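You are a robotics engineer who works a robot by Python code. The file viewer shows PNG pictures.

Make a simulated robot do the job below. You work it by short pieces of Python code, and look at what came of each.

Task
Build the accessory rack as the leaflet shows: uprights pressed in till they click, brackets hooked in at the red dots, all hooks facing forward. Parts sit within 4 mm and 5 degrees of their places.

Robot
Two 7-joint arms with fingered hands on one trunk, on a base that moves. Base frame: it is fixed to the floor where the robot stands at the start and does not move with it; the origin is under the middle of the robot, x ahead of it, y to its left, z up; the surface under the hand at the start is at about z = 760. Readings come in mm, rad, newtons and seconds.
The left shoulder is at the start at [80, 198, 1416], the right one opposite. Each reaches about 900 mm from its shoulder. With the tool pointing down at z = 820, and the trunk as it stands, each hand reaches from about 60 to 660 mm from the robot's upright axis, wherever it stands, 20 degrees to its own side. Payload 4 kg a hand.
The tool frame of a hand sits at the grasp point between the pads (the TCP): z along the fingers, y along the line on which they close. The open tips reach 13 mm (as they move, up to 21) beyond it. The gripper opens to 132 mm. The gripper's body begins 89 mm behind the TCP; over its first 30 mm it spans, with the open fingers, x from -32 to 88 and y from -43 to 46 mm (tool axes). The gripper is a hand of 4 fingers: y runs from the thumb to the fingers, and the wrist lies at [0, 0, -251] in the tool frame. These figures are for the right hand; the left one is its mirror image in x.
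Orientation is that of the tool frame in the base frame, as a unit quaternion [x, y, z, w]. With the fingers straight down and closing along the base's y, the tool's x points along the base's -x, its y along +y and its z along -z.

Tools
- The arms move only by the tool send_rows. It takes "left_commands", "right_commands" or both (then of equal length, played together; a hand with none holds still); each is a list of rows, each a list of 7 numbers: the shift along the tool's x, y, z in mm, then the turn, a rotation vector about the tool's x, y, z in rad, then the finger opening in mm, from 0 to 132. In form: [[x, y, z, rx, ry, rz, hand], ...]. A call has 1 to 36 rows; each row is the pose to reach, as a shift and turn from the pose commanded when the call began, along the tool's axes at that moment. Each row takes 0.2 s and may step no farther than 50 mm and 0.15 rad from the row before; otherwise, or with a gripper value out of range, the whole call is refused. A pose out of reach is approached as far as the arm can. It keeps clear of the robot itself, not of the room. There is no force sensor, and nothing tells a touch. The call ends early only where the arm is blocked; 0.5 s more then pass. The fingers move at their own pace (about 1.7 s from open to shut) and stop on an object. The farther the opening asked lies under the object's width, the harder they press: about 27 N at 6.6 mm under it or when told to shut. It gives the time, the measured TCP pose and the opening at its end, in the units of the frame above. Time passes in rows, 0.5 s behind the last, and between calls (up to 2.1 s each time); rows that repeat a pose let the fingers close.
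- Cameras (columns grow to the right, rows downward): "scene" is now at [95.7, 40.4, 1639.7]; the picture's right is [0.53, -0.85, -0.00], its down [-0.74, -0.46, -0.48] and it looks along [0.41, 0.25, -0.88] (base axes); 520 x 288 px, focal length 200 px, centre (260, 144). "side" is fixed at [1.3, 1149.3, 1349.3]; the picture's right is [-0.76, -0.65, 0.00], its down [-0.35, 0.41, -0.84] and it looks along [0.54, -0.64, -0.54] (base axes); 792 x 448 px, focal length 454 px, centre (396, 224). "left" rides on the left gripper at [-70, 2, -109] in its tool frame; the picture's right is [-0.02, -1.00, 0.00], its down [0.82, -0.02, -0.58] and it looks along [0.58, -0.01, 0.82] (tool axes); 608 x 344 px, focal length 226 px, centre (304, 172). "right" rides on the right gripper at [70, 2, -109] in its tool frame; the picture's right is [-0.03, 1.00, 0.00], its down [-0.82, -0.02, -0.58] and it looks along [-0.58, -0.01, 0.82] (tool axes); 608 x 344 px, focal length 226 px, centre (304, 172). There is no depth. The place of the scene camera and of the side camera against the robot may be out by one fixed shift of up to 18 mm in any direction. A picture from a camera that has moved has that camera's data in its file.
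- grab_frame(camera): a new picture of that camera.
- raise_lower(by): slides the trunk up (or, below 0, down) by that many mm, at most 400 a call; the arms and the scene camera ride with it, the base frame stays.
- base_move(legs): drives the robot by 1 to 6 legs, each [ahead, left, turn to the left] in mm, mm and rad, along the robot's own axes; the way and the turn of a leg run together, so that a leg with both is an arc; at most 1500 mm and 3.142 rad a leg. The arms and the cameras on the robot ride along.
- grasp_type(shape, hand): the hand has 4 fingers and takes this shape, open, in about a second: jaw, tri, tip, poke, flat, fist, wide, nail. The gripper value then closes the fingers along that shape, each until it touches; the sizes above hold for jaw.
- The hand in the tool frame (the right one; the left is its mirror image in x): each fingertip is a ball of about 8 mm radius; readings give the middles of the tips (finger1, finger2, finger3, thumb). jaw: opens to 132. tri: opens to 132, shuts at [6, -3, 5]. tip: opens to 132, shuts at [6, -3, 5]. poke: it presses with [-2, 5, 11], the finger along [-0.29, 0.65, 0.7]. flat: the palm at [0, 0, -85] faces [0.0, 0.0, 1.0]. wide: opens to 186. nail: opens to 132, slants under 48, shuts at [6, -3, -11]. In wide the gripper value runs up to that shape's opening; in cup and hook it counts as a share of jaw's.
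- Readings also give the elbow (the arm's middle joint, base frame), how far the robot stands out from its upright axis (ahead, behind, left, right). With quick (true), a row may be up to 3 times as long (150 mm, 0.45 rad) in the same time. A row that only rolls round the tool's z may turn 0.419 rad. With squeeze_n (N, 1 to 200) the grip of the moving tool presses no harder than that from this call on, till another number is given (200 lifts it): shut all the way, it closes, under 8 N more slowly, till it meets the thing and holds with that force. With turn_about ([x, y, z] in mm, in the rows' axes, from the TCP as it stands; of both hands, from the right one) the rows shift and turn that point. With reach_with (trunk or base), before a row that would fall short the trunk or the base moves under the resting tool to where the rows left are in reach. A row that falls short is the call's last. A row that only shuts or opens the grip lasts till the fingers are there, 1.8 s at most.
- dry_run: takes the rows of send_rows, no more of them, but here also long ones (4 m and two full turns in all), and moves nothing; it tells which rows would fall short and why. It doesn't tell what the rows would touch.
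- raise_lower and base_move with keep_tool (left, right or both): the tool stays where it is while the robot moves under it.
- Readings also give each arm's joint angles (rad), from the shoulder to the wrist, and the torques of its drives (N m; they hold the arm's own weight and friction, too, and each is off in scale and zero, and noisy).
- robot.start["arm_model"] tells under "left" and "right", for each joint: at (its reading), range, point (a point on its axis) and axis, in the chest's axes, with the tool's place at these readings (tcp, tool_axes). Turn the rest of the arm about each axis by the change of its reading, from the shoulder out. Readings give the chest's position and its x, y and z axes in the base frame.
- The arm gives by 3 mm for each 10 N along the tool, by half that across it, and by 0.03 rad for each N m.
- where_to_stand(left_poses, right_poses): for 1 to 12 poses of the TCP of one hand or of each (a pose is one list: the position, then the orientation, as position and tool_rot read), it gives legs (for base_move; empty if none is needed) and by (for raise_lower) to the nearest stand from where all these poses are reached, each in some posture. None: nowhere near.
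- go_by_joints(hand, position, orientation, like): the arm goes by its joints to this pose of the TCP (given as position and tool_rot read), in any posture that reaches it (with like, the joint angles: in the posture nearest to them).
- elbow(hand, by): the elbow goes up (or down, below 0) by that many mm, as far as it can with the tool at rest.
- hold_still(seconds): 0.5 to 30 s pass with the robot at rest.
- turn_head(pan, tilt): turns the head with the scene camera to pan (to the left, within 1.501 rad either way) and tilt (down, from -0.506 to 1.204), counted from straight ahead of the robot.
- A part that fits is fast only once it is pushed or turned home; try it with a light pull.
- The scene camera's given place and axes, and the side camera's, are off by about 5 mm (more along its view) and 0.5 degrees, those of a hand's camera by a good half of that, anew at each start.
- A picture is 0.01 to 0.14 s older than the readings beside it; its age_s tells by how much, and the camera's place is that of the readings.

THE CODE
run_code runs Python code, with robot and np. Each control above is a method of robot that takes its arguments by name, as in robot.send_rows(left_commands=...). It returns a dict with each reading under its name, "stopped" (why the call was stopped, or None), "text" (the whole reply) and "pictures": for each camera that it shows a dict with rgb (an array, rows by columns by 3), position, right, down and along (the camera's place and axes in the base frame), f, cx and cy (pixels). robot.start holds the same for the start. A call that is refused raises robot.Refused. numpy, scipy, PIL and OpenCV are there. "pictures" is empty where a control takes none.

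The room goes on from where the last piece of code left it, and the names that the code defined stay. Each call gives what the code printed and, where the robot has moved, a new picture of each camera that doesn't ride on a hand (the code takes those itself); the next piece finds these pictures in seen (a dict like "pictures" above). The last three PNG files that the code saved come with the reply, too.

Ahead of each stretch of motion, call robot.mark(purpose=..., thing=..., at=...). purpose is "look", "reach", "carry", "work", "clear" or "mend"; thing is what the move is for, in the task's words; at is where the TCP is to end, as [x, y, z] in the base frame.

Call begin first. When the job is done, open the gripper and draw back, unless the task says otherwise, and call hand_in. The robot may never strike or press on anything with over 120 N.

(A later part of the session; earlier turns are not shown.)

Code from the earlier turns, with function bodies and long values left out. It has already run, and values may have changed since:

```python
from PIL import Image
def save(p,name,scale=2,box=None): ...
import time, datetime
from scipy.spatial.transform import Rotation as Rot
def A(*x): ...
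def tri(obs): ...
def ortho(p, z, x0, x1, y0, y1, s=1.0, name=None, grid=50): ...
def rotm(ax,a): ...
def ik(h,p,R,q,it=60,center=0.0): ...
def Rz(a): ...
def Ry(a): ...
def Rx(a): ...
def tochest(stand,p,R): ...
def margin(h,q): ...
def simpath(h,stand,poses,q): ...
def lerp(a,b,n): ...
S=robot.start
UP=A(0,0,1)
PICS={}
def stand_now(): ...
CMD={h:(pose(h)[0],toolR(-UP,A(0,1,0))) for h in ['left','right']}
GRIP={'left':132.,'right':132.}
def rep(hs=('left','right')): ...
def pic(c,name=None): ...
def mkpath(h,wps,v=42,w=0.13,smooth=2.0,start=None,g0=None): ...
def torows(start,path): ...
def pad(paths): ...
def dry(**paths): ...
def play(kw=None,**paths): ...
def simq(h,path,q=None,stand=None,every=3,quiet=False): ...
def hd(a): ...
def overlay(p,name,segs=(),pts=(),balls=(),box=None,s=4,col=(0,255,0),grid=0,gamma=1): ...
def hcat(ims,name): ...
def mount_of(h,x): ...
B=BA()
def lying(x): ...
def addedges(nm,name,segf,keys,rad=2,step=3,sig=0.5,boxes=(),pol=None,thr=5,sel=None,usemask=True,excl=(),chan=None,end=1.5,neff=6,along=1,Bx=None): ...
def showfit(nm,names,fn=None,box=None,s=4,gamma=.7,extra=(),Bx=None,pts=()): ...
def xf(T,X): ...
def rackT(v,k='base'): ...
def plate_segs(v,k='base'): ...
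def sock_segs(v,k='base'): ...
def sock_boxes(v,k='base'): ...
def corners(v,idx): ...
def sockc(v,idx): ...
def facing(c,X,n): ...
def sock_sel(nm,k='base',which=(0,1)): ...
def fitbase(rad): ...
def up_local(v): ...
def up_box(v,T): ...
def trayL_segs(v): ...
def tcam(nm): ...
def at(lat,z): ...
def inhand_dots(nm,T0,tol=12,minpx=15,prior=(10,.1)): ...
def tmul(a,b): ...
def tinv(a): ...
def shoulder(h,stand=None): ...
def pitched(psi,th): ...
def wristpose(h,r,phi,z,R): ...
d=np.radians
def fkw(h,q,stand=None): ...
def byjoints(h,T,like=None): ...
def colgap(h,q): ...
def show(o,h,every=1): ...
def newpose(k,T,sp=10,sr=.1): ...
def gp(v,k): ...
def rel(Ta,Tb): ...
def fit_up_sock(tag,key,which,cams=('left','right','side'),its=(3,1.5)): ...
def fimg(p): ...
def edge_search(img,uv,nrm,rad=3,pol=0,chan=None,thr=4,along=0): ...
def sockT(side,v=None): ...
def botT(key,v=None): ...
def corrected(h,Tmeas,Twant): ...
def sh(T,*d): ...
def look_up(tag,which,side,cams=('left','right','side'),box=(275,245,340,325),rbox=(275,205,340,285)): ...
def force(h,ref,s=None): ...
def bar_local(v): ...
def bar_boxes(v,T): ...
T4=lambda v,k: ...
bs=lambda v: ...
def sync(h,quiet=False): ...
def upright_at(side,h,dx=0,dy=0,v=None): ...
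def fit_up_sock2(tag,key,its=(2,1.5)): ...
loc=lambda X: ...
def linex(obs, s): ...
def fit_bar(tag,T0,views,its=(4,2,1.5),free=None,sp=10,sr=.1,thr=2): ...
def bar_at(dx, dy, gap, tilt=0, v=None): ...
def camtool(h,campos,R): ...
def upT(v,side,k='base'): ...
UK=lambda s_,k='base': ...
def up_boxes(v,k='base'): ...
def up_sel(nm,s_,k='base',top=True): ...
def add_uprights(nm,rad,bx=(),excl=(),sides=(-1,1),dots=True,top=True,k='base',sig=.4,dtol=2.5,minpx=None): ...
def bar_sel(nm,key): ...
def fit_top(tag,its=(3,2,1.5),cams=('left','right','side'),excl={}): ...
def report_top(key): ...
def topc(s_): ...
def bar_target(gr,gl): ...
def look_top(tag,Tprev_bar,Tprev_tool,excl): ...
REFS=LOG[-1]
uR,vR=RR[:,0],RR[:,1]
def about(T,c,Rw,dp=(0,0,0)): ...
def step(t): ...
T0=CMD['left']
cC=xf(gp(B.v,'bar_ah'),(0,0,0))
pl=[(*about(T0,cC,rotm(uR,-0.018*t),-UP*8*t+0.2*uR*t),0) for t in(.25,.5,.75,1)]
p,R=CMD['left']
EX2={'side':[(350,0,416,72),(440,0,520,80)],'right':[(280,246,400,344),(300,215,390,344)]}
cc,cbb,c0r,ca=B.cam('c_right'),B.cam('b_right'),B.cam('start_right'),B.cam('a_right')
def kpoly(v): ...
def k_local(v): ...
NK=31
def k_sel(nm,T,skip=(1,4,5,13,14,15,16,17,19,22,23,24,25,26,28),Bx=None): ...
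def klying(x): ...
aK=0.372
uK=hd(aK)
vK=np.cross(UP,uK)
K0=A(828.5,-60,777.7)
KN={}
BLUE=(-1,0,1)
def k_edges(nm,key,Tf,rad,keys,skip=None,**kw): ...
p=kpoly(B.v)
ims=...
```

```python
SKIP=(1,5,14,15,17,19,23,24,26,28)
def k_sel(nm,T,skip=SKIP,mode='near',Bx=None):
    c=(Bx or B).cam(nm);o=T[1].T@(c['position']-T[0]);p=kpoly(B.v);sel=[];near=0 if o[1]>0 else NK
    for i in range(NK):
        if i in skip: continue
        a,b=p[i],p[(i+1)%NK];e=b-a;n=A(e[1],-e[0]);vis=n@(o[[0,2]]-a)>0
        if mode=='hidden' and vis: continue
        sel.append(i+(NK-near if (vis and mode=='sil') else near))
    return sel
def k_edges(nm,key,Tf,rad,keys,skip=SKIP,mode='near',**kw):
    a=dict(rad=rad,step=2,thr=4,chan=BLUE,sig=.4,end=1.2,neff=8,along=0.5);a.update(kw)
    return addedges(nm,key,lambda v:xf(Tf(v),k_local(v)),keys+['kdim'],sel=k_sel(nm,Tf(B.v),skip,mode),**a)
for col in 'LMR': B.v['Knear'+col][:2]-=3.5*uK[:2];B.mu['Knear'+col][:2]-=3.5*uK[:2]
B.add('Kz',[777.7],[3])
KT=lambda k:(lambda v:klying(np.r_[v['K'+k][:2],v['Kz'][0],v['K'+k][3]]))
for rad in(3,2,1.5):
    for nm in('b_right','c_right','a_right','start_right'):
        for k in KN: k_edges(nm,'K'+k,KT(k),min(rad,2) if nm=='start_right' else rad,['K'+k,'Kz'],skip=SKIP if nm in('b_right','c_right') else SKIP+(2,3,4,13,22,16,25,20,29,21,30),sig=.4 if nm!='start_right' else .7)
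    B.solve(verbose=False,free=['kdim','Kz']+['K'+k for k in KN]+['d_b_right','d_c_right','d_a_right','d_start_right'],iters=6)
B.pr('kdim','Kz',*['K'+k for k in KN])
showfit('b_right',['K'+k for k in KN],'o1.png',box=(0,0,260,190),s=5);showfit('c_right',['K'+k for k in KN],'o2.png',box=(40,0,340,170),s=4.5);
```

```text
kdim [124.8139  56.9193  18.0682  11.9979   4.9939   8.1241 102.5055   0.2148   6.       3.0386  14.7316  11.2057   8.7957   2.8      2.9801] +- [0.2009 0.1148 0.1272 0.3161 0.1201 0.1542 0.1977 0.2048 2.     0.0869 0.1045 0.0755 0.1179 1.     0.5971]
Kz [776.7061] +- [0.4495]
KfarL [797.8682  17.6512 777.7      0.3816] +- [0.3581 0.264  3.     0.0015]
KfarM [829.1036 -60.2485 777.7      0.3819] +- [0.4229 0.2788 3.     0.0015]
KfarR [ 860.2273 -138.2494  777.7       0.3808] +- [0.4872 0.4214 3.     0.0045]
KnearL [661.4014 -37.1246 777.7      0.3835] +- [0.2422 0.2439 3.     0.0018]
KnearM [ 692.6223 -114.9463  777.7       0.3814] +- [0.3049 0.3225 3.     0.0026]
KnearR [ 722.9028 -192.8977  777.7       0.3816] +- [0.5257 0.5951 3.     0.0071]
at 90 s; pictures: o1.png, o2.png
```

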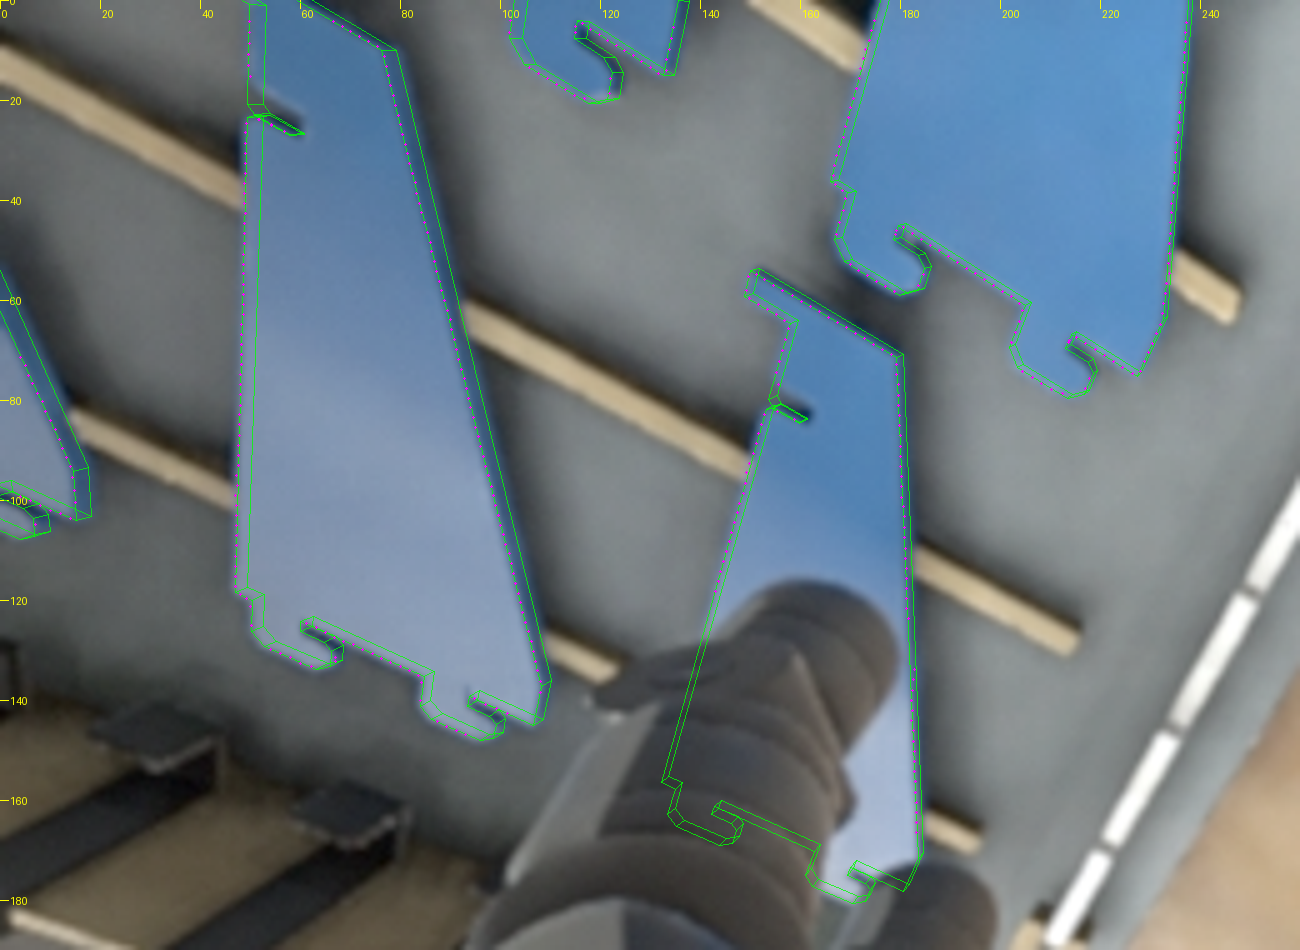

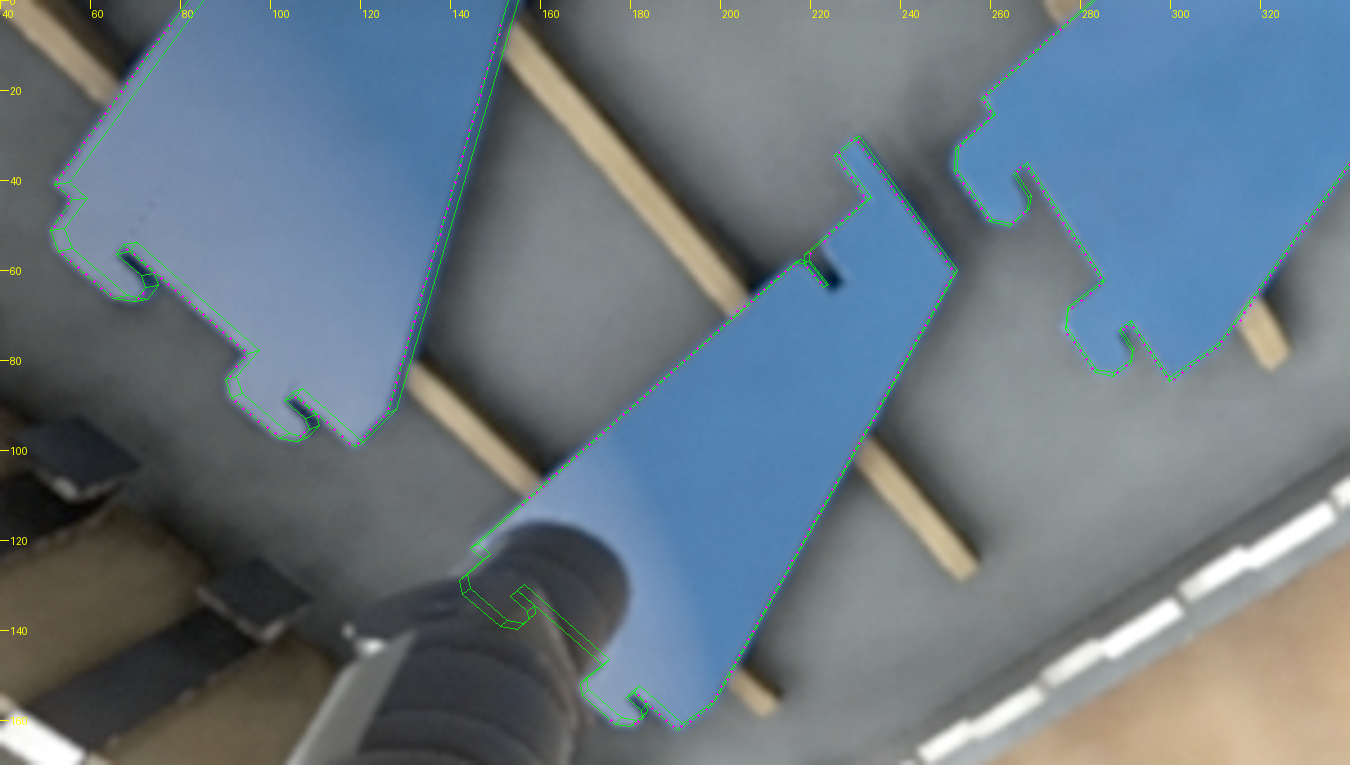

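```python
B.v['kdim'][6:9]=[104.7,4.4,6];B.mu['kdim']=B.v['kdim'].copy();B.sg['kdim'][6:9]=.05
SKIP=(1,2,3,4,5,14,15,17,19,23,24,26,28)
KPOSE={k:KT(k)(B.v) for k in KN}
al=d(15);zl=A(np.sin(al),0,-np.cos(al))
LinK=(A(-84,0,-12.7)-4*zl,np.c_[A(np.cos(al),0,np.sin(al)),A(0,-1,0),zl])
RinK=(A(-25,4.7,-28.5),np.c_[A(-1,0,0),A(0,0,-1),A(0,-1,0)]);print(np.linalg.det(LinK[1]),np.linalg.det(RinK[1]))
def slotT(side,level,v=None,k='base'):
    v=v or B.v;z=[1,4,8][level]*v['dot'][0]+v['kdim'][9]+v['kdim'][10]/2
    return tmul(upT(v,side,k),(A(0,0,z),Rz(np.pi)))   # bracket frame with tabs in the middle of the slots, root on the face
def handT(x,y,z,psi,tau,pit=0): return A(x,y,z),Rz(psi)@Ry(pit)@Rx(-tau)@klying(A(0,0,0,0))[1]
st=list(stand_now());st[3]=1415;st=tuple(st)
def ang(Ra,Rb): return np.linalg.norm(Rot.from_matrix(Ra@Rb.T).as_rotvec())
Tp=tmul(KPOSE['farM'],RinK);qp,e,_=ik('right',*tochest(st,*Tp),[0,0,.8,.9,2.4,2.1,.3]);print('pick',qp.round(2),e)
Ti=tmul(slotT(-1,1),LinK);qi,e,_=ik('left',*tochest(st,*Ti),[-.2,-.6,1.2,1.4,.9,-2.2,-.8]);print('insert',qi.round(2),e)
res=[]
for psi in d([-100,-115,-130,-145]):
  for tau in d([20,35,50]):
    for (x,y,z) in[(520,-60,900),(520,-60,980),(560,-100,900),(560,-100,980),(480,0,900),(480,-60,940)]:
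        Th=handT(x,y,z,psi,tau);TR=tmul(Th,RinK);TL=tmul(Th,LinK)
        oR=simpath('right',st,lerp(Tp,TR,8),qp);oL=simpath('left',st,lerp(Ti,TL,8),qi)
        err=max(max(x_[1] for x_ in oR),max(x_[1] for x_ in oL))
        if err>1: continue
        qR,qL=oR[-1][0],oL[-1][0]
        res.append((min(margin('right',qR)[3:].min(),margin('left',qL)[3:].min()),round(np.degrees(psi)),round(np.degrees(tau)),(x,y,z),round(colgap('right',qR)),round(colgap('left',qL)),round(ang(Tp[1],TR[1]),2),round(ang(Ti[1],TL[1]),2),qR.round(1),qL.round(1),(TL[0]-251*TL[1][:,2]).round(0)))
res.sort(key=lambda r:-r[0])
for r_ in res[:22]: print(round(r_[0],2),*r_[1:])
```

```text
0.9999999999999999 1.0
pick [0.04 0.37 0.28 0.66 2.68 1.56 0.93] 0.004595646187791385
insert [-0.26 -0.68  1.02  1.57  0.73 -2.04 -1.06] 0.020492740004247945
0.15 -100 20 (480, 0, 900) 53 111 2.14 1.89 [-0.2 -0.5  0.7  1.5  2.2  2.7  2.7] [-1.1 -0.7  0.   1.8 -1.6 -0.4 -1.1] [290. 186. 980.]
0.11 -115 20 (560, -100, 900) 23 95 2.4 2.08 [ 0.2 -0.4  0.8  1.3  2.1  2.7  2.5] [-0.8 -0.9  1.3  0.5 -0.7  0.3 -2.6] [424. 129. 980.]
0.09 -100 20 (520, -60, 900) 26 109 2.14 1.89 [-0.  -0.5  0.8  1.4  2.1  2.8  2.4] [-1.1 -0.6  0.2  1.7 -1.3 -0.5 -1.3] [330. 126. 980.]
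0.09 -100 20 (560, -100, 900) 17 102 2.14 1.89 [ 0.1 -0.4  0.9  1.2  2.   2.8  2.3] [-1.1 -0.5  0.2  1.5 -1.2 -0.5 -1.5] [370.  86. 980.]
0.05 -100 20 (480, -60, 940) 31 138 2.14 1.89 [-0.1 -0.8  1.2  1.4  2.1  2.8  2.4] [-1.4 -0.8  0.3  1.8 -1.1 -0.8 -1.3] [ 290.  126. 1020.]
0.05 -100 35 (480, 0, 900) 42 106 2.18 1.77 [-0.1 -0.4  1.   1.   2.2  2.8  2.5] [-0.9 -0.9  0.3  1.9 -0.3 -0.4 -2.4] [ 318.  181. 1034.]
0.05 -100 35 (520, -60, 900) 19 108 2.18 1.77 [ 0.  -0.4  1.1  0.8  2.1  2.8  2.3] [-1.  -0.7  0.4  1.7 -0.4 -0.6 -2.2] [ 358.  121. 1034.]
0.04 -100 35 (560, -100, 900) 41 100 2.18 1.77 [ 0.2 -0.3  1.1  0.6  2.1  2.8  2.2] [-1.  -0.5  0.4  1.6 -0.3 -0.7 -2.2] [ 398.   81. 1034.]
0.04 -100 20 (560, -100, 980) 3 108 2.14 1.89 [ 0.1 -0.7  1.5  0.9  2.   2.8  2.2] [-1.1 -0.6  0.4  1.7 -0.7 -0.6 -1.9] [ 370.   86. 1060.]
0.04 -100 50 (560, -100, 900) 99 99 2.23 1.67 [0.2 0.1 0.9 0.2 2.1 2.8 2.1] [-0.9 -0.5  0.5  1.6  0.2 -1.  -2.4] [ 438.   74. 1079.]
0.04 -100 20 (520, -60, 980) 26 120 2.14 1.89 [-0.  -0.8  1.5  1.   2.   2.8  2.4] [-1.1 -0.8  0.4  1.9 -0.9 -0.6 -1.8] [ 330.  126. 1060.]
0.04 -115 50 (560, -100, 900) 93 94 2.46 1.9 [0.3 0.  0.9 0.3 2.2 2.8 2.3] [-0.8 -0.4  0.5  1.6  0.6 -1.1 -2.9] [ 487.   99. 1079.]
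0.04 -100 50 (480, 0, 900) 41 95 2.23 1.67 [-0.1 -0.3  1.1  0.5  2.3  2.8  2.4] [-0.8 -0.8  0.4  1.9  0.3 -0.9 -2.7] [ 358.  174. 1079.]
0.04 -100 35 (480, -60, 940) 19 130 2.18 1.77 [ 0.  -0.7  1.5  0.7  2.1  2.8  2.3] [-1.2 -0.8  0.4  1.9 -0.4 -0.8 -1.9] [ 318.  121. 1074.]
0.04 -100 50 (520, -60, 900) 58 99 2.23 1.67 [ 0.1 -0.1  1.1  0.3  2.2  2.8  2.2] [-0.9 -0.7  0.5  1.8  0.2 -1.  -2.4] [ 398.  114. 1079.]
0.04 -100 50 (480, -60, 940) 16 116 2.23 1.67 [ 0.1 -0.4  1.5  0.1  2.2  2.8  2.3] [-1.1 -0.8  0.5  1.9  0.1 -1.1 -2.2] [ 358.  114. 1119.]
0.04 -115 50 (480, -60, 940) 2 95 2.46 1.9 [ 0.2 -0.5  1.5  0.3  2.3  2.8  2.4] [-0.8 -0.7  0.5  1.9  0.5 -1.2 -2.9] [ 407.  139. 1119.]
0.03 -115 50 (520, -60, 900) 50 91 2.46 1.9 [ 0.2 -0.2  1.1  0.4  2.3  2.8  2.4] [-0.7 -0.3 -0.1  2.   0.6 -1.2 -3. ] [ 447.  139. 1079.]
at 90 s; pictures: none, as the robot has not moved
```

```python
def caps(h,q,stand):
    p,R,pts=fkw(h,q,stand);sx=1 if h=='right' else -1;T=lambda x,y,z:p+R@A(sx*x,y,z)
    return [(pts[2],pts[3],62),(pts[3],pts[5],52),(pts[5],T(0,0,-170),45),(T(0,0,-170),T(0,0,-115),42),(T(0,0,-120),T(72,0,-112),20)],p,R
def segd(a,b,c,e):
    t=np.linspace(0,1,9)[:,None];X=a+(b-a)*t;v=e-c;s=np.clip((X-c)@v/(v@v),0,1)[:,None];return np.linalg.norm(X-c-s*v,axis=1).min()
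def boxd(X,box):
    t,R,lo,hi=box;L=(X-t)@R;return np.linalg.norm(np.maximum(0,np.maximum(A(lo)-L,L-A(hi))),axis=1)
def obstacles(level=3):
    T=rackT(B.v);o=[(*T,(-12,-166,0),(12,-134,355)),(*T,(-12,134,0),(12,166,355)),(*T,(-12,-166,338),(12,166,355))]
    if level>=1: o+=[(*T,(-136,-172,0),(0,172,[0,130,226,226][level]))]
    if level>=3: o+=[(*T,(-136,-153,265),(0,-147,335)),(*T,(-136,147,265),(0,153,335))]
    o+=[(A(0,0,0),Rz(0.2247),(290,-400,700),(1100,900,790)),(A(0,0,0),Rz(0.2247),(925,-400,700),(1100,900,830)),(A(0,0,0),Rz(0.2247),(990,-900,700),(1100,900,2000))]
    return o
def envgap(cs,obs): return min(boxd(a+(b-a)*np.linspace(0,1,7)[:,None],o).min()-r for a,b,r in cs for o in obs)
OB=obstacles(3);res=[];t0=time.time()
for psi in d([50,70,90,110,170,190,205]):
  for tau in d([65,80,95] if psi<2.5 else [35,50]):
    for (x,y,z) in[(x,y,z) for x in (520,600,680) for y in(-80,0,70) for z in(900,980)]:
        Th=handT(x,y,z,psi,tau);TR=tmul(Th,RinK);TL=tmul(Th,LinK)
        Tm=handT(x,y,z,psi/2,tau*.6 if psi<2.5 else 0);Tm2=handT(x,y,z,psi/2,d(90) if psi<2.5 else d(80))
        oR=simpath('right',st,lerp(Tp,tmul(Tm,RinK),3)+lerp(tmul(Tm,RinK),TR,3),qp)
        if oR[-1][1]>1 or oR[-1][2]>.01: continue
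        oL=simpath('left',st,lerp(Ti,tmul(Tm2,LinK),3)+lerp(tmul(Tm2,LinK),TL,3),qi)
        if oL[-1][1]>1 or oL[-1][2]>.01: continue
        qR,qL=oR[-1][0],oL[-1][0];cR=caps('right',qR,st)[0];cL=caps('left',qL,st)[0]
        aa=min(segd(a,b,c,e)-r1-r2 for a,b,r1 in cR for c,e,r2 in cL)
        m=min(margin('right',qR)[4:].min(),margin('left',qL)[4:].min(),abs(qR[5])-.2,abs(qL[5])-.2)
        res.append((m,round(np.degrees(psi)),round(np.degrees(tau)),(x,y,z),round(colgap('right',qR)),round(colgap('left',qL)),'arms',round(aa),'env',round(min(envgap(cR,OB),envgap(cL,OB))),qR.round(1),qL.round(1)))
print(time.time()-t0,len(res))
ok=[r for r in res if r[4]>15 and r[5]>15 and r[7]>20 and r[9]>30];ok.sort(key=lambda r:-r[0])
for r_ in [r for r in ok if r[1]<150][:16]+[r for r in ok if r[1]>150][:8]: print(round(r_[0],2),*r_[1:])
```

```text
34.63904166221619 146
1.0 70 95 (680, -80, 980) 86 110 arms 114 env 87 [-0.6 -0.6  0.5  1.2  0.9  1.6  1.7] [-1.1  0.8  0.4  0.2  0.3 -1.9  1.2]
0.93 90 80 (600, 0, 900) 123 117 arms 114 env 61 [-1.2 -0.7  0.5  1.2  1.2  1.6  1.7] [-1.   0.8  0.3  0.2  0.6 -1.9  1.4]
0.88 90 95 (680, 0, 980) 86 113 arms 114 env 87 [-0.6 -0.6  0.4  1.3  0.8  1.2  1.9] [-1.   0.7  0.6  0.2  0.4 -2.   1.4]
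0.87 70 80 (680, 70, 900) 100 109 arms 111 env 61 [-1.  -0.2  0.4  0.8  1.2  1.8  1.5] [-0.9  0.5  0.5  0.3  0.5 -2.   0.9]
0.87 50 80 (680, -80, 980) 93 116 arms 114 env 111 [-0.7 -0.6  0.7  1.2  1.1  2.   1.2] [-1.1  0.9  0.3  0.2  0.4 -2.   0.8]
0.87 90 95 (600, -80, 980) 105 104 arms 114 env 87 [-0.8 -0.9  0.4  1.4  0.8  1.5  1.9] [-1.2  0.8  0.5  0.2  0.4 -2.   1.6]
0.83 110 80 (600, 70, 900) 105 114 arms 114 env 61 [-1.  -0.7  0.4  1.3  1.   1.   1.9] [-0.8  0.6  0.6  0.2  0.7 -2.   1.6]
0.8 70 95 (680, 0, 980) 97 100 arms 114 env 87 [-0.8 -0.5  0.6  1.   0.9  1.8  1.5] [-1.   0.3  0.8  0.5  0.4 -2.1  1.1]
0.78 50 95 (680, -80, 980) 92 99 arms 85 env 87 [-0.7 -0.4  0.6  0.9  0.8  2.1  1.3] [-1.2  0.4  0.8  0.5  0.4 -2.   0.8]
0.77 70 80 (600, 0, 900) 98 100 arms 105 env 61 [-1.2 -0.5  0.6  1.   1.1  2.1  1.4] [-1.1  0.5  0.6  0.3  0.5 -2.1  1.2]
0.77 50 80 (680, 0, 900) 98 102 arms 48 env 44 [-0.9 -0.1  0.5  0.7  1.1  2.1  1.4] [-1.   0.5  0.5  0.3  0.4 -1.9  0.7]
0.76 90 65 (600, 70, 900) 111 140 arms 114 env 93 [-1.2 -0.7  0.6  1.3  1.5  1.6  1.4] [-0.9  0.9  0.1  0.2  0.7 -2.1  1.3]
0.76 70 80 (600, -80, 980) 136 108 arms 114 env 141 [-1.2 -1.   0.7  1.4  1.1  2.1  1.3] [-1.2  0.9  0.4  0.1  0.6 -2.1  1.3]
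0.75 90 95 (680, 70, 980) 97 100 arms 114 env 87 [-0.8 -0.5  0.5  1.1  0.9  1.4  1.7] [-0.9  0.4  0.9  0.4  0.5 -2.1  1.4]
0.75 70 80 (680, 0, 980) 98 120 arms 114 env 131 [-0.9 -0.6  0.7  1.3  1.2  1.7  1.3] [-1.   0.8  0.5  0.2  0.5 -2.1  1.1]
0.74 90 80 (600, 70, 900) 102 100 arms 114 env 61 [-1.3 -0.5  0.5  1.1  1.2  1.7  1.6] [-0.9  0.4  0.7  0.3  0.6 -2.1  1.4]
at 90 s; pictures: none, as the robot has not moved
```

```python
sync('left');sync('right')
TH=handT(685,40,945,d(75),d(88));THR=tmul(TH,RinK);THL=tmul(TH,LinK);print(THR[0],THL[0])
def check(obs=None,quiet=False,**paths):
    paths,n=pad(paths);st=stand_now();Q={h:[x[0] for x in simq(h,paths[h],quiet=True)] if h in paths else [A(S[h+'_joint angles'])]*n for h in('left','right')}
    obs=obs or OB;C={h:[caps(h,q,st)[0] for q in Q[h]] for h in Q}
    aa=[min(segd(a,b,c,e)-r1-r2 for a,b,r1 in C['left'][i] for c,e,r2 in C['right'][i]) for i in range(n)]
    out=dict(arms=round(min(aa)))
    for h in paths:
        out[h]=dict(col=round(min(colgap(h,q) for q in Q[h])),env=round(min(envgap(c,obs) for c in C[h])),m=round(float(min(margin(h,q)[4:].min() for q in Q[h])),2),q6=round(float(min(abs(q[5]) for q in Q[h])),2),q=Q[h][-1].round(2).tolist())
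    print(out);r=dry(**paths);out['ok']='every row is in reach' in r['text'];return out
def dry(**paths):
    paths,n=pad(paths)
    if n>36:
        idx=np.round(np.linspace(0,n-1,36)).astype(int);paths={h:[x[i] for i in idx] for h,x in paths.items()}
    r=robot.dry_run(**{h+'_commands':torows(CMD[h],x) for h,x in paths.items()});print('dry',n,'rows:',r['text'].split('\n')[0][:600]);return r
OB=obstacles(0)
p,R=CMD['left']
WAIT=(A(610,215,1050),THL[1])
pl=mkpath('left',[dict(p=p+A(0,0,42),v=16),dict(p=p+A(-62,5,42),R=Ry(-.1)@R,v=28,g=40),dict(p=WAIT[0],R=WAIT[1],g=26,v=35)])
Tg=tmul(KPOSE['nearM'],RinK)
pr=mkpath('right',[dict(p=[615,20,1030],R=pitched(d(45),d(15)),g=100),dict(p=Tg[0]+A(0,0,90),R=Tg[1],g=72),dict(p=Tg[0]+A(0,0,32),v=22)])
check(left=pl,right=pr)
```

```text
sync left [-0.3  0.1  0.1] [-0.  0.  0.]
sync right [ 0.  -0.1 -0.1] [-0.  0. -0.]
[673.032  17.325 916.681] [662.693 -42.058 936.169]
{'arms': 159, 'left': {'col': 31, 'env': 24, 'm': 0.05, 'q6': 2.56, 'q': [-0.5, -0.43, 1.35, 1.06, 0.82, -2.65, 0.97]}, 'right': {'col': 7, 'env': 96, 'm': 0.15, 'q6': 1.75, 'q': [0.12, -0.41, 0.81, 1.04, 2.6, 1.75, 0.78]}}
dry 13 rows: every row is in reach
at 90 s; pictures: scene, side
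```

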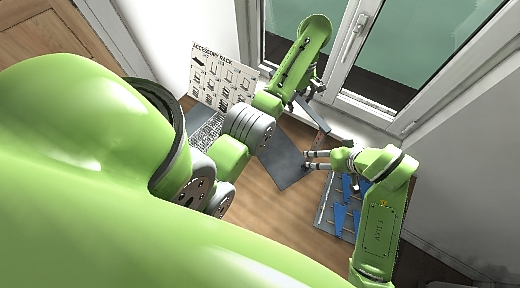

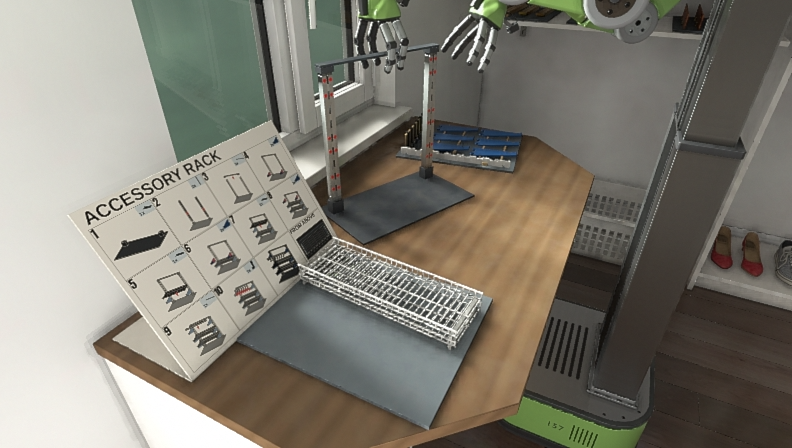

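```python
def fingercaps(p,R,g):
    G=[0,28,66,100,132,186];tip=g/2+8;dip=np.interp(g,G,[23,37,50,62,68,88]);pip=np.interp(g,G,[38,47,55,60,59,66]);o=[]
    for x in(-18,18):
        for s_ in(-1,1):
            P_=[p+R@A(x,s_*y,z) for y,z in[(tip,5),(dip,-14),(pip,-45),(30,-92)]];o+=[(P_[0],P_[1],8.5),(P_[1],P_[2],10),(P_[2],P_[3],11)]
    return o
def check(obs=None,extra=None,**paths):
    paths,n=pad(paths);st=stand_now();Q={h:[x[0] for x in simq(h,paths[h],quiet=True)] if h in paths else [A(S[h+'_joint angles'])]*n for h in('left','right')}
    full={h:paths.get(h,[(*CMD[h],GRIP[h])]*n) for h in Q}
    obs=obs or OB;C={h:[caps(h,q,st)[0] for q in Q[h]] for h in Q};F={h:[fingercaps(*x) for x in full[h]] for h in Q}
    aa=[min(segd(a,b,c,e)-r1-r2 for a,b,r1 in C['left'][i]+F['left'][i] for c,e,r2 in C['right'][i]+F['right'][i]) for i in range(n)]
    out=dict(arms=(round(min(aa)),int(np.argmin(aa))))
    for h in paths:
        fe=[envgap(f,obs[:-3]+obs[-2:]) for f in F[h]]
        out[h]=dict(col=round(min(colgap(h,q) for q in Q[h])),env=round(min(envgap(c,obs) for c in C[h])),fing=(round(min(fe)),int(np.argmin(fe))),m=round(float(min(margin(h,q)[4:].min() for q in Q[h])),2),q6=round(float(min(abs(q[5]) for q in Q[h])),2),q=Q[h][-1].round(2).tolist())
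    print(out);r=dry(**paths);out['ok']='every row is in reach' in r['text'];return out
p,R=CMD['left'];WAIT=(A(560,190,1030),THL[1])
pl=mkpath('left',[dict(p=p+A(0,0,44),v=16),dict(p=p+A(-70,5,44),R=Ry(-.15)@R,v=28,g=45),dict(p=[590,300,1090],R=Ry(-.1)@WAIT[1],g=26),dict(p=WAIT[0],R=WAIT[1],v=35)])
pr=mkpath('right',[dict(p=[640,30,1010],R=pitched(d(45),d(15)),g=100),dict(p=Tg[0]+A(0,0,90),R=Tg[1],g=72),dict(p=Tg[0]+A(0,0,32),v=22)])
c=check(left=pl,right=pr)
if c['ok'] and c['left']['fing'][0]>6 and c['right']['fing'][0]>8 and min(c['left']['col'],c['right']['col'])>8:
    robot.mark(purpose='reach',thing='bracket',at=list(map(float,Tg[0])))
    play(left=pl,right=pr);rep();save(pic('right','k1a_right'),'r.png',2)
```

```text
{'arms': (136, 13), 'left': {'col': 22, 'env': 55, 'fing': (8, 4), 'm': 0.07, 'q6': 2.56, 'q': [-0.6, -0.62, 1.37, 1.2, 0.81, -2.63, 1.08]}, 'right': {'col': 7, 'env': 96, 'fing': (69, 0), 'm': 0.15, 'q6': 1.75, 'q': [0.12, -0.41, 0.81, 1.04, 2.6, 1.75, 0.78]}}
dry 14 rows: every row is in reach
at 90 s; pictures: scene, side
```

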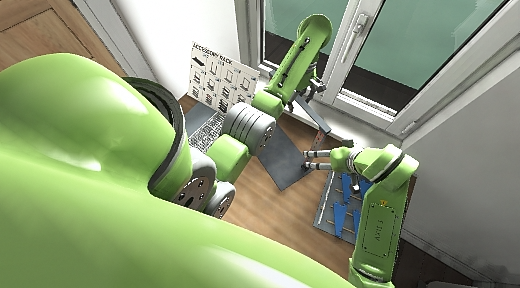

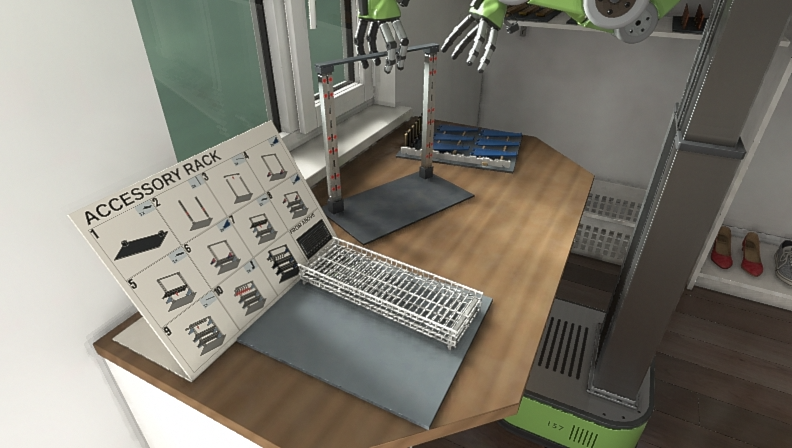

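```python
import inspect
for c in ['scene','side','left','right']: pic(c,'c2_'+c)
save(PICS['c2_scene'],'a.png',2.4);save(PICS['c2_side'],'b.png',1.8)
hcat([Image.fromarray(PICS['c2_left']['rgb']),Image.fromarray(PICS['c2_right']['rgb'])],'c.png')
rep();print(LinK,RinK);print(TH);print(Tg);print(B.v['kdim']);print(len(pl),len(pr));print(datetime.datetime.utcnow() if hasattr(datetime,'datetime') else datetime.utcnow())
for x in pr: print(x[0].round(0),round(x[2]))
```

```text
left at [ 701.8  356.3 1101.9] off [ 1.4 -0.4  0.6] rot off [ 0.002 -0.003 -0.001] w 61.3 q [-0.01  0.14  1.36  0.39  1.03 -2.56  0.66]
right at [ 622.7  145.  1090.3] off [-0.8 -0.8  0.3] rot off [-0.003  0.006  0.   ] w 132.0 q [-0.39 -0.72  1.2   1.64  2.72  1.94  0.61]
t 89.6 stand [ 204.7     34.1      0.245 1431.1  ]
(array([-85.035,   0.   ,  -8.836]), array([[ 0.966,  0.   ,  0.259],
       [ 0.   , -1.   ,  0.   ],
       [ 0.259,  0.   , -0.966]])) (array([-25. ,   4.7, -28.5]), array([[-1.,  0.,  0.],
       [ 0.,  0., -1.],
       [ 0., -1.,  0.]]))
(array([685.,  40., 945.]), array([[ 0.259, -0.965,  0.034],
       [ 0.966,  0.259, -0.009],
       [ 0.   ,  0.035,  0.999]]))
(array([658.81 , -97.801, 781.406]), array([[-0.928, -0.372,  0.   ],
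       [-0.372,  0.928,  0.   ],
       [ 0.   ,  0.   , -1.   ]]))
[124.814  56.919  18.068  11.998   4.994   8.124 104.7     4.4     6.      3.039  14.732  11.206   8.796   2.8     2.98 ]
14 13
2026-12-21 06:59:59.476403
[ 625.  138. 1084.] 130
[ 628.  113. 1067.] 123
[ 633.   80. 1045.] 114
[ 637.   48. 1022.] 105
[642.  17. 995.] 97
[646. -10. 967.] 91
[650. -37. 938.] 85
[654. -63. 909.] 80
[657. -87. 880.] 74
[659. -97. 856.] 72
[659. -98. 835.] 72
[659. -98. 819.] 72
[659. -98. 813.] 72
at 90 s; pictures: a.png, b.png, c.png
```

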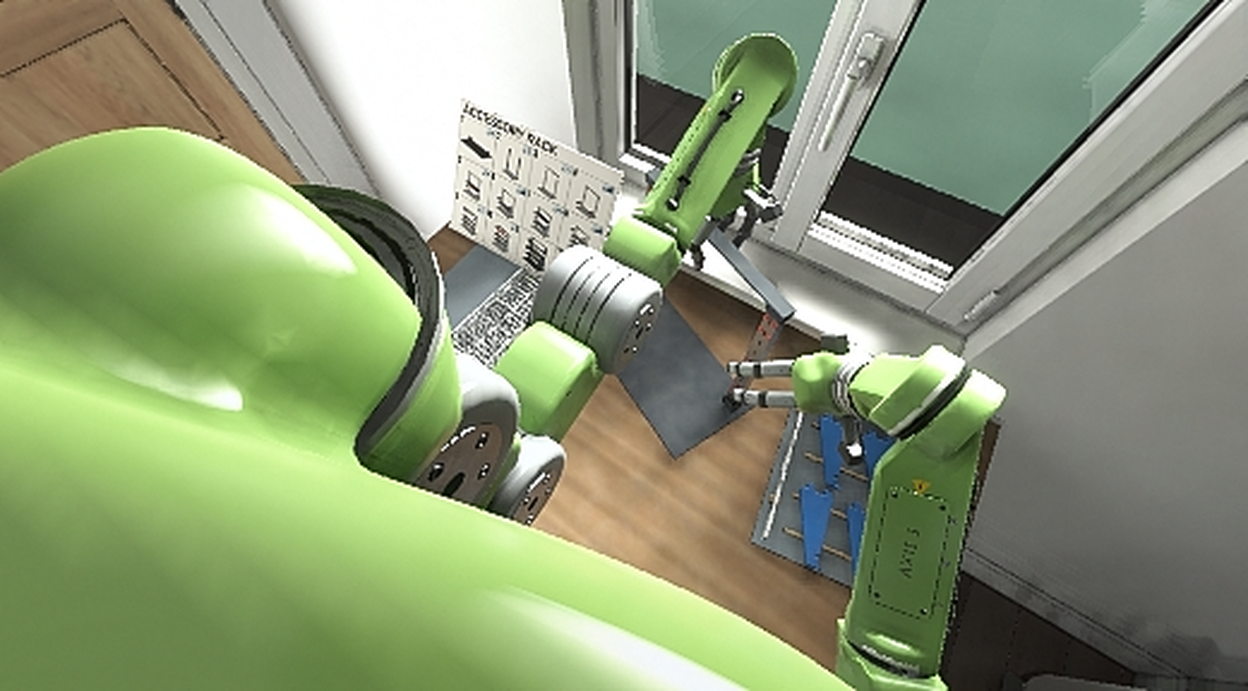

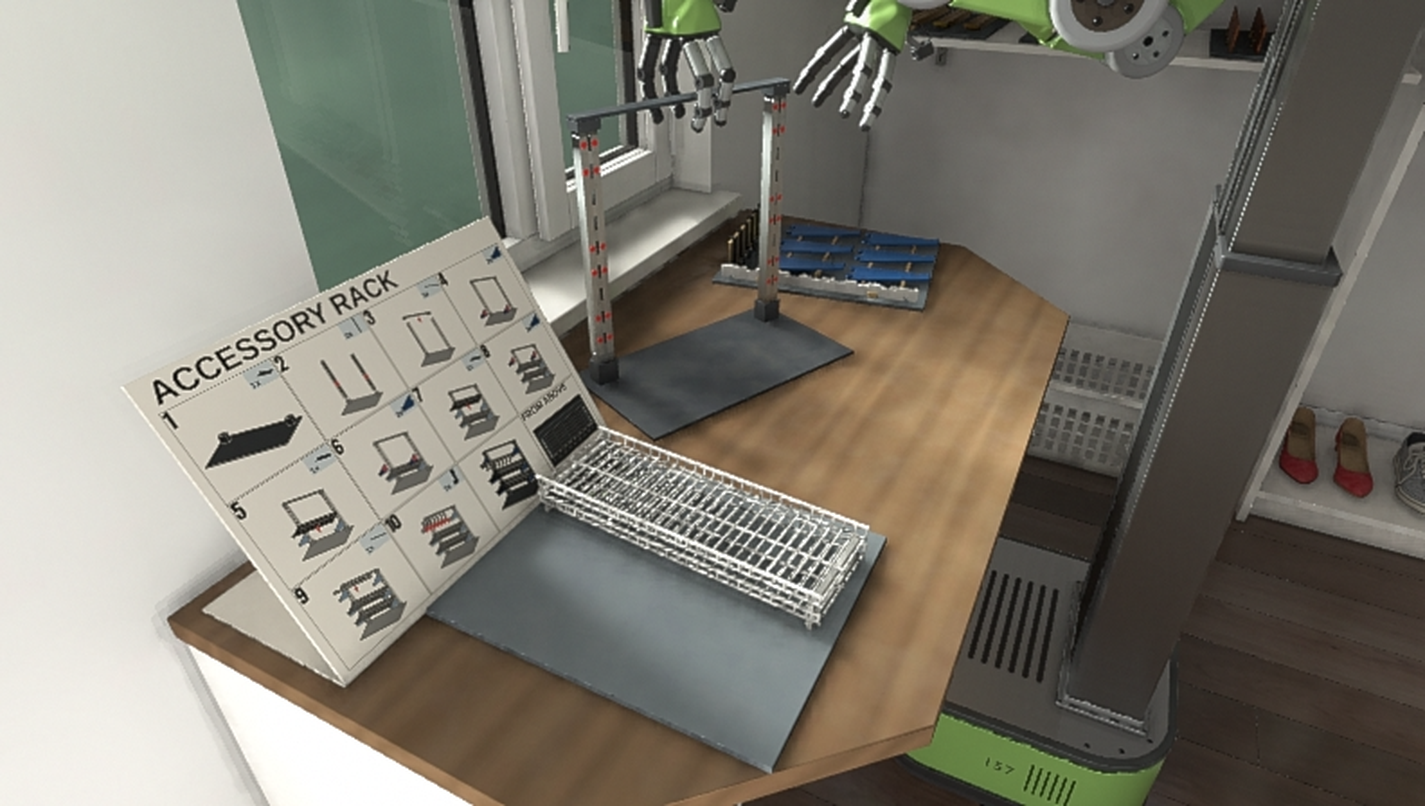

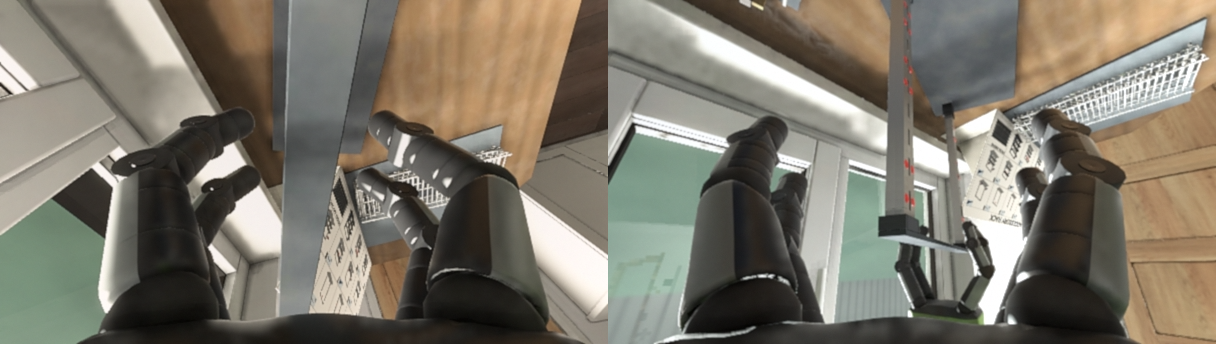

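```python
Ta=sh(Tg,0,0,-32)
for wp,f in [((665,20,1010),.5),((680,10,1010),.6),((660,0,1020),.7),((670,10,1010),.35)]:
    pr=mkpath('right',[dict(p=A(*wp),R=lerp(CMD['right'],Ta,f)[1] if False else Rot.from_rotvec(Rot.from_matrix(Ta[1]@CMD['right'][1].T).as_rotvec()*f).as_matrix()@CMD['right'][1],g=100),dict(p=Ta[0]+A(0,0,45),R=Ta[1],g=72),dict(p=Ta[0],R=Ta[1],v=25)])
    o=check(OB,left=pl,right=pr)
for x in pl: print(x[0].round(0),round(x[2]))
```

```text
{'arms': (136, 13), 'left': {'col': 22, 'env': 55, 'fing': (8, 4), 'm': 0.07, 'q6': 2.56, 'q': [-0.6, -0.62, 1.37, 1.2, 0.81, -2.63, 1.08]}, 'right': {'col': 8, 'env': 96, 'fing': (68, 1), 'm': 0.14, 'q6': 1.74, 'q': [0.12, -0.41, 0.82, 1.04, 2.6, 1.74, 0.78]}}
dry 14 rows: every row is in reach
{'arms': (136, 13), 'left': {'col': 22, 'env': 55, 'fing': (8, 4), 'm': 0.07, 'q6': 2.56, 'q': [-0.6, -0.62, 1.37, 1.2, 0.81, -2.63, 1.08]}, 'right': {'col': 8, 'env': 96, 'fing': (64, 2), 'm': 0.15, 'q6': 1.74, 'q': [0.12, -0.41, 0.82, 1.04, 2.6, 1.74, 0.78]}}
dry 14 rows: every row is in reach
{'arms': (136, 13), 'left': {'col': 22, 'env': 55, 'fing': (8, 4), 'm': 0.07, 'q6': 2.56, 'q': [-0.6, -0.62, 1.37, 1.2, 0.81, -2.63, 1.08]}, 'right': {'col': 8, 'env': 96, 'fing': (69, 1), 'm': 0.15, 'q6': 1.74, 'q': [0.12, -0.41, 0.82, 1.04, 2.6, 1.74, 0.78]}}
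dry 14 rows: every row is in reach
{'arms': (136, 13), 'left': {'col': 22, 'env': 55, 'fing': (8, 4), 'm': 0.07, 'q6': 2.56, 'q': [-0.6, -0.62, 1.37, 1.2, 0.81, -2.63, 1.08]}, 'right': {'col': 7, 'env': 96, 'fing': (69, 1), 'm': 0.13, 'q6': 1.75, 'q': [0.12, -0.41, 0.81, 1.04, 2.6, 1.75, 0.77]}}
dry 14 rows: every row is in reach
[ 700.  357. 1105.] 62
[ 700.  357. 1116.] 62
[ 700.  357. 1131.] 62
[ 692.  357. 1142.] 60
[ 672.  359. 1145.] 55
[ 647.  359. 1144.] 49
[ 624.  348. 1134.] 42
[ 607.  326. 1114.] 34
[ 593.  301. 1093.] 28
[ 583.  274. 1076.] 26
[ 575.  246. 1060.] 26
[ 568.  218. 1045.] 26
[ 562.  197. 1034.] 26
[ 560.  190. 1030.] 26
at 90 s; pictures: scene, side
```

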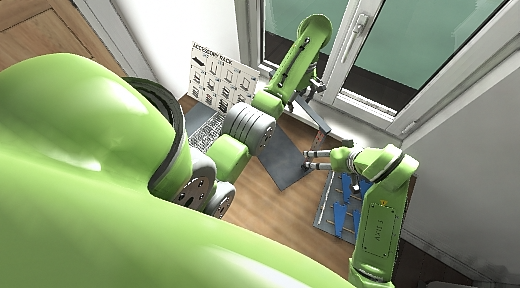

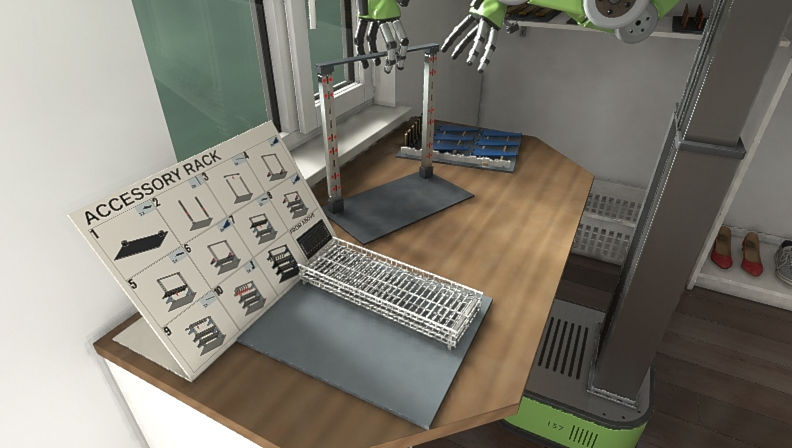

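```python
pr=mkpath('right',[dict(p=A(660,15,1015),R=Rot.from_rotvec(Rot.from_matrix(Ta[1]@CMD['right'][1].T).as_rotvec()*.6).as_matrix()@CMD['right'][1],g=100),dict(p=Ta[0]+A(0,0,45),R=Ta[1],g=72),dict(p=Ta[0],R=Ta[1],v=25)])
o=check(OB,left=pl,right=pr)
if o['ok']:
    robot.mark(purpose='reach',thing='first bracket',at=Tg[0].tolist())
    r=play(left=pl,right=pr);rep()
    pic('right','k1a_right');pic('side','k1a_side');pic('left','k1a_left')
    B.usepic('k1a_right')
    segs=[]
    for k in KPOSE: segs+=[tuple(x) for x in xf(KPOSE[k],k_local(B.v))]
    overlay(B.cam('k1a_right'),'a.png',segs=segs,s=2.4,gamma=.8)
    save(PICS['k1a_left'],'b.png',2)
```

```text
{'arms': (136, 13), 'left': {'col': 22, 'env': 55, 'fing': (8, 4), 'm': 0.07, 'q6': 2.56, 'q': [-0.6, -0.62, 1.37, 1.2, 0.81, -2.63, 1.08]}, 'right': {'col': 8, 'env': 96, 'fing': (68, 1), 'm': 0.15, 'q6': 1.74, 'q': [0.12, -0.41, 0.82, 1.04, 2.6, 1.74, 0.78]}}
dry 14 rows: every row is in reach
left at [ 559.6  189.4 1030.7] off [-0.4 -0.6  0.7] rot off [-0.002  0.001  0.003] w 25.1 q [-0.6  -0.68  1.48  1.11  0.76 -2.57  1.03]
right at [658.8 -97.1 812.9] off [-0.   0.7 -0.5] rot off [ 0.002  0.002 -0.001] w 70.9 q [ 0.12 -0.41  0.83  1.06  2.59  1.77  0.77]
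t 92.9 stand [ 204.2     32.5      0.245 1425.4  ]
at 93 s; pictures: scene, side, a.png, b.png
```

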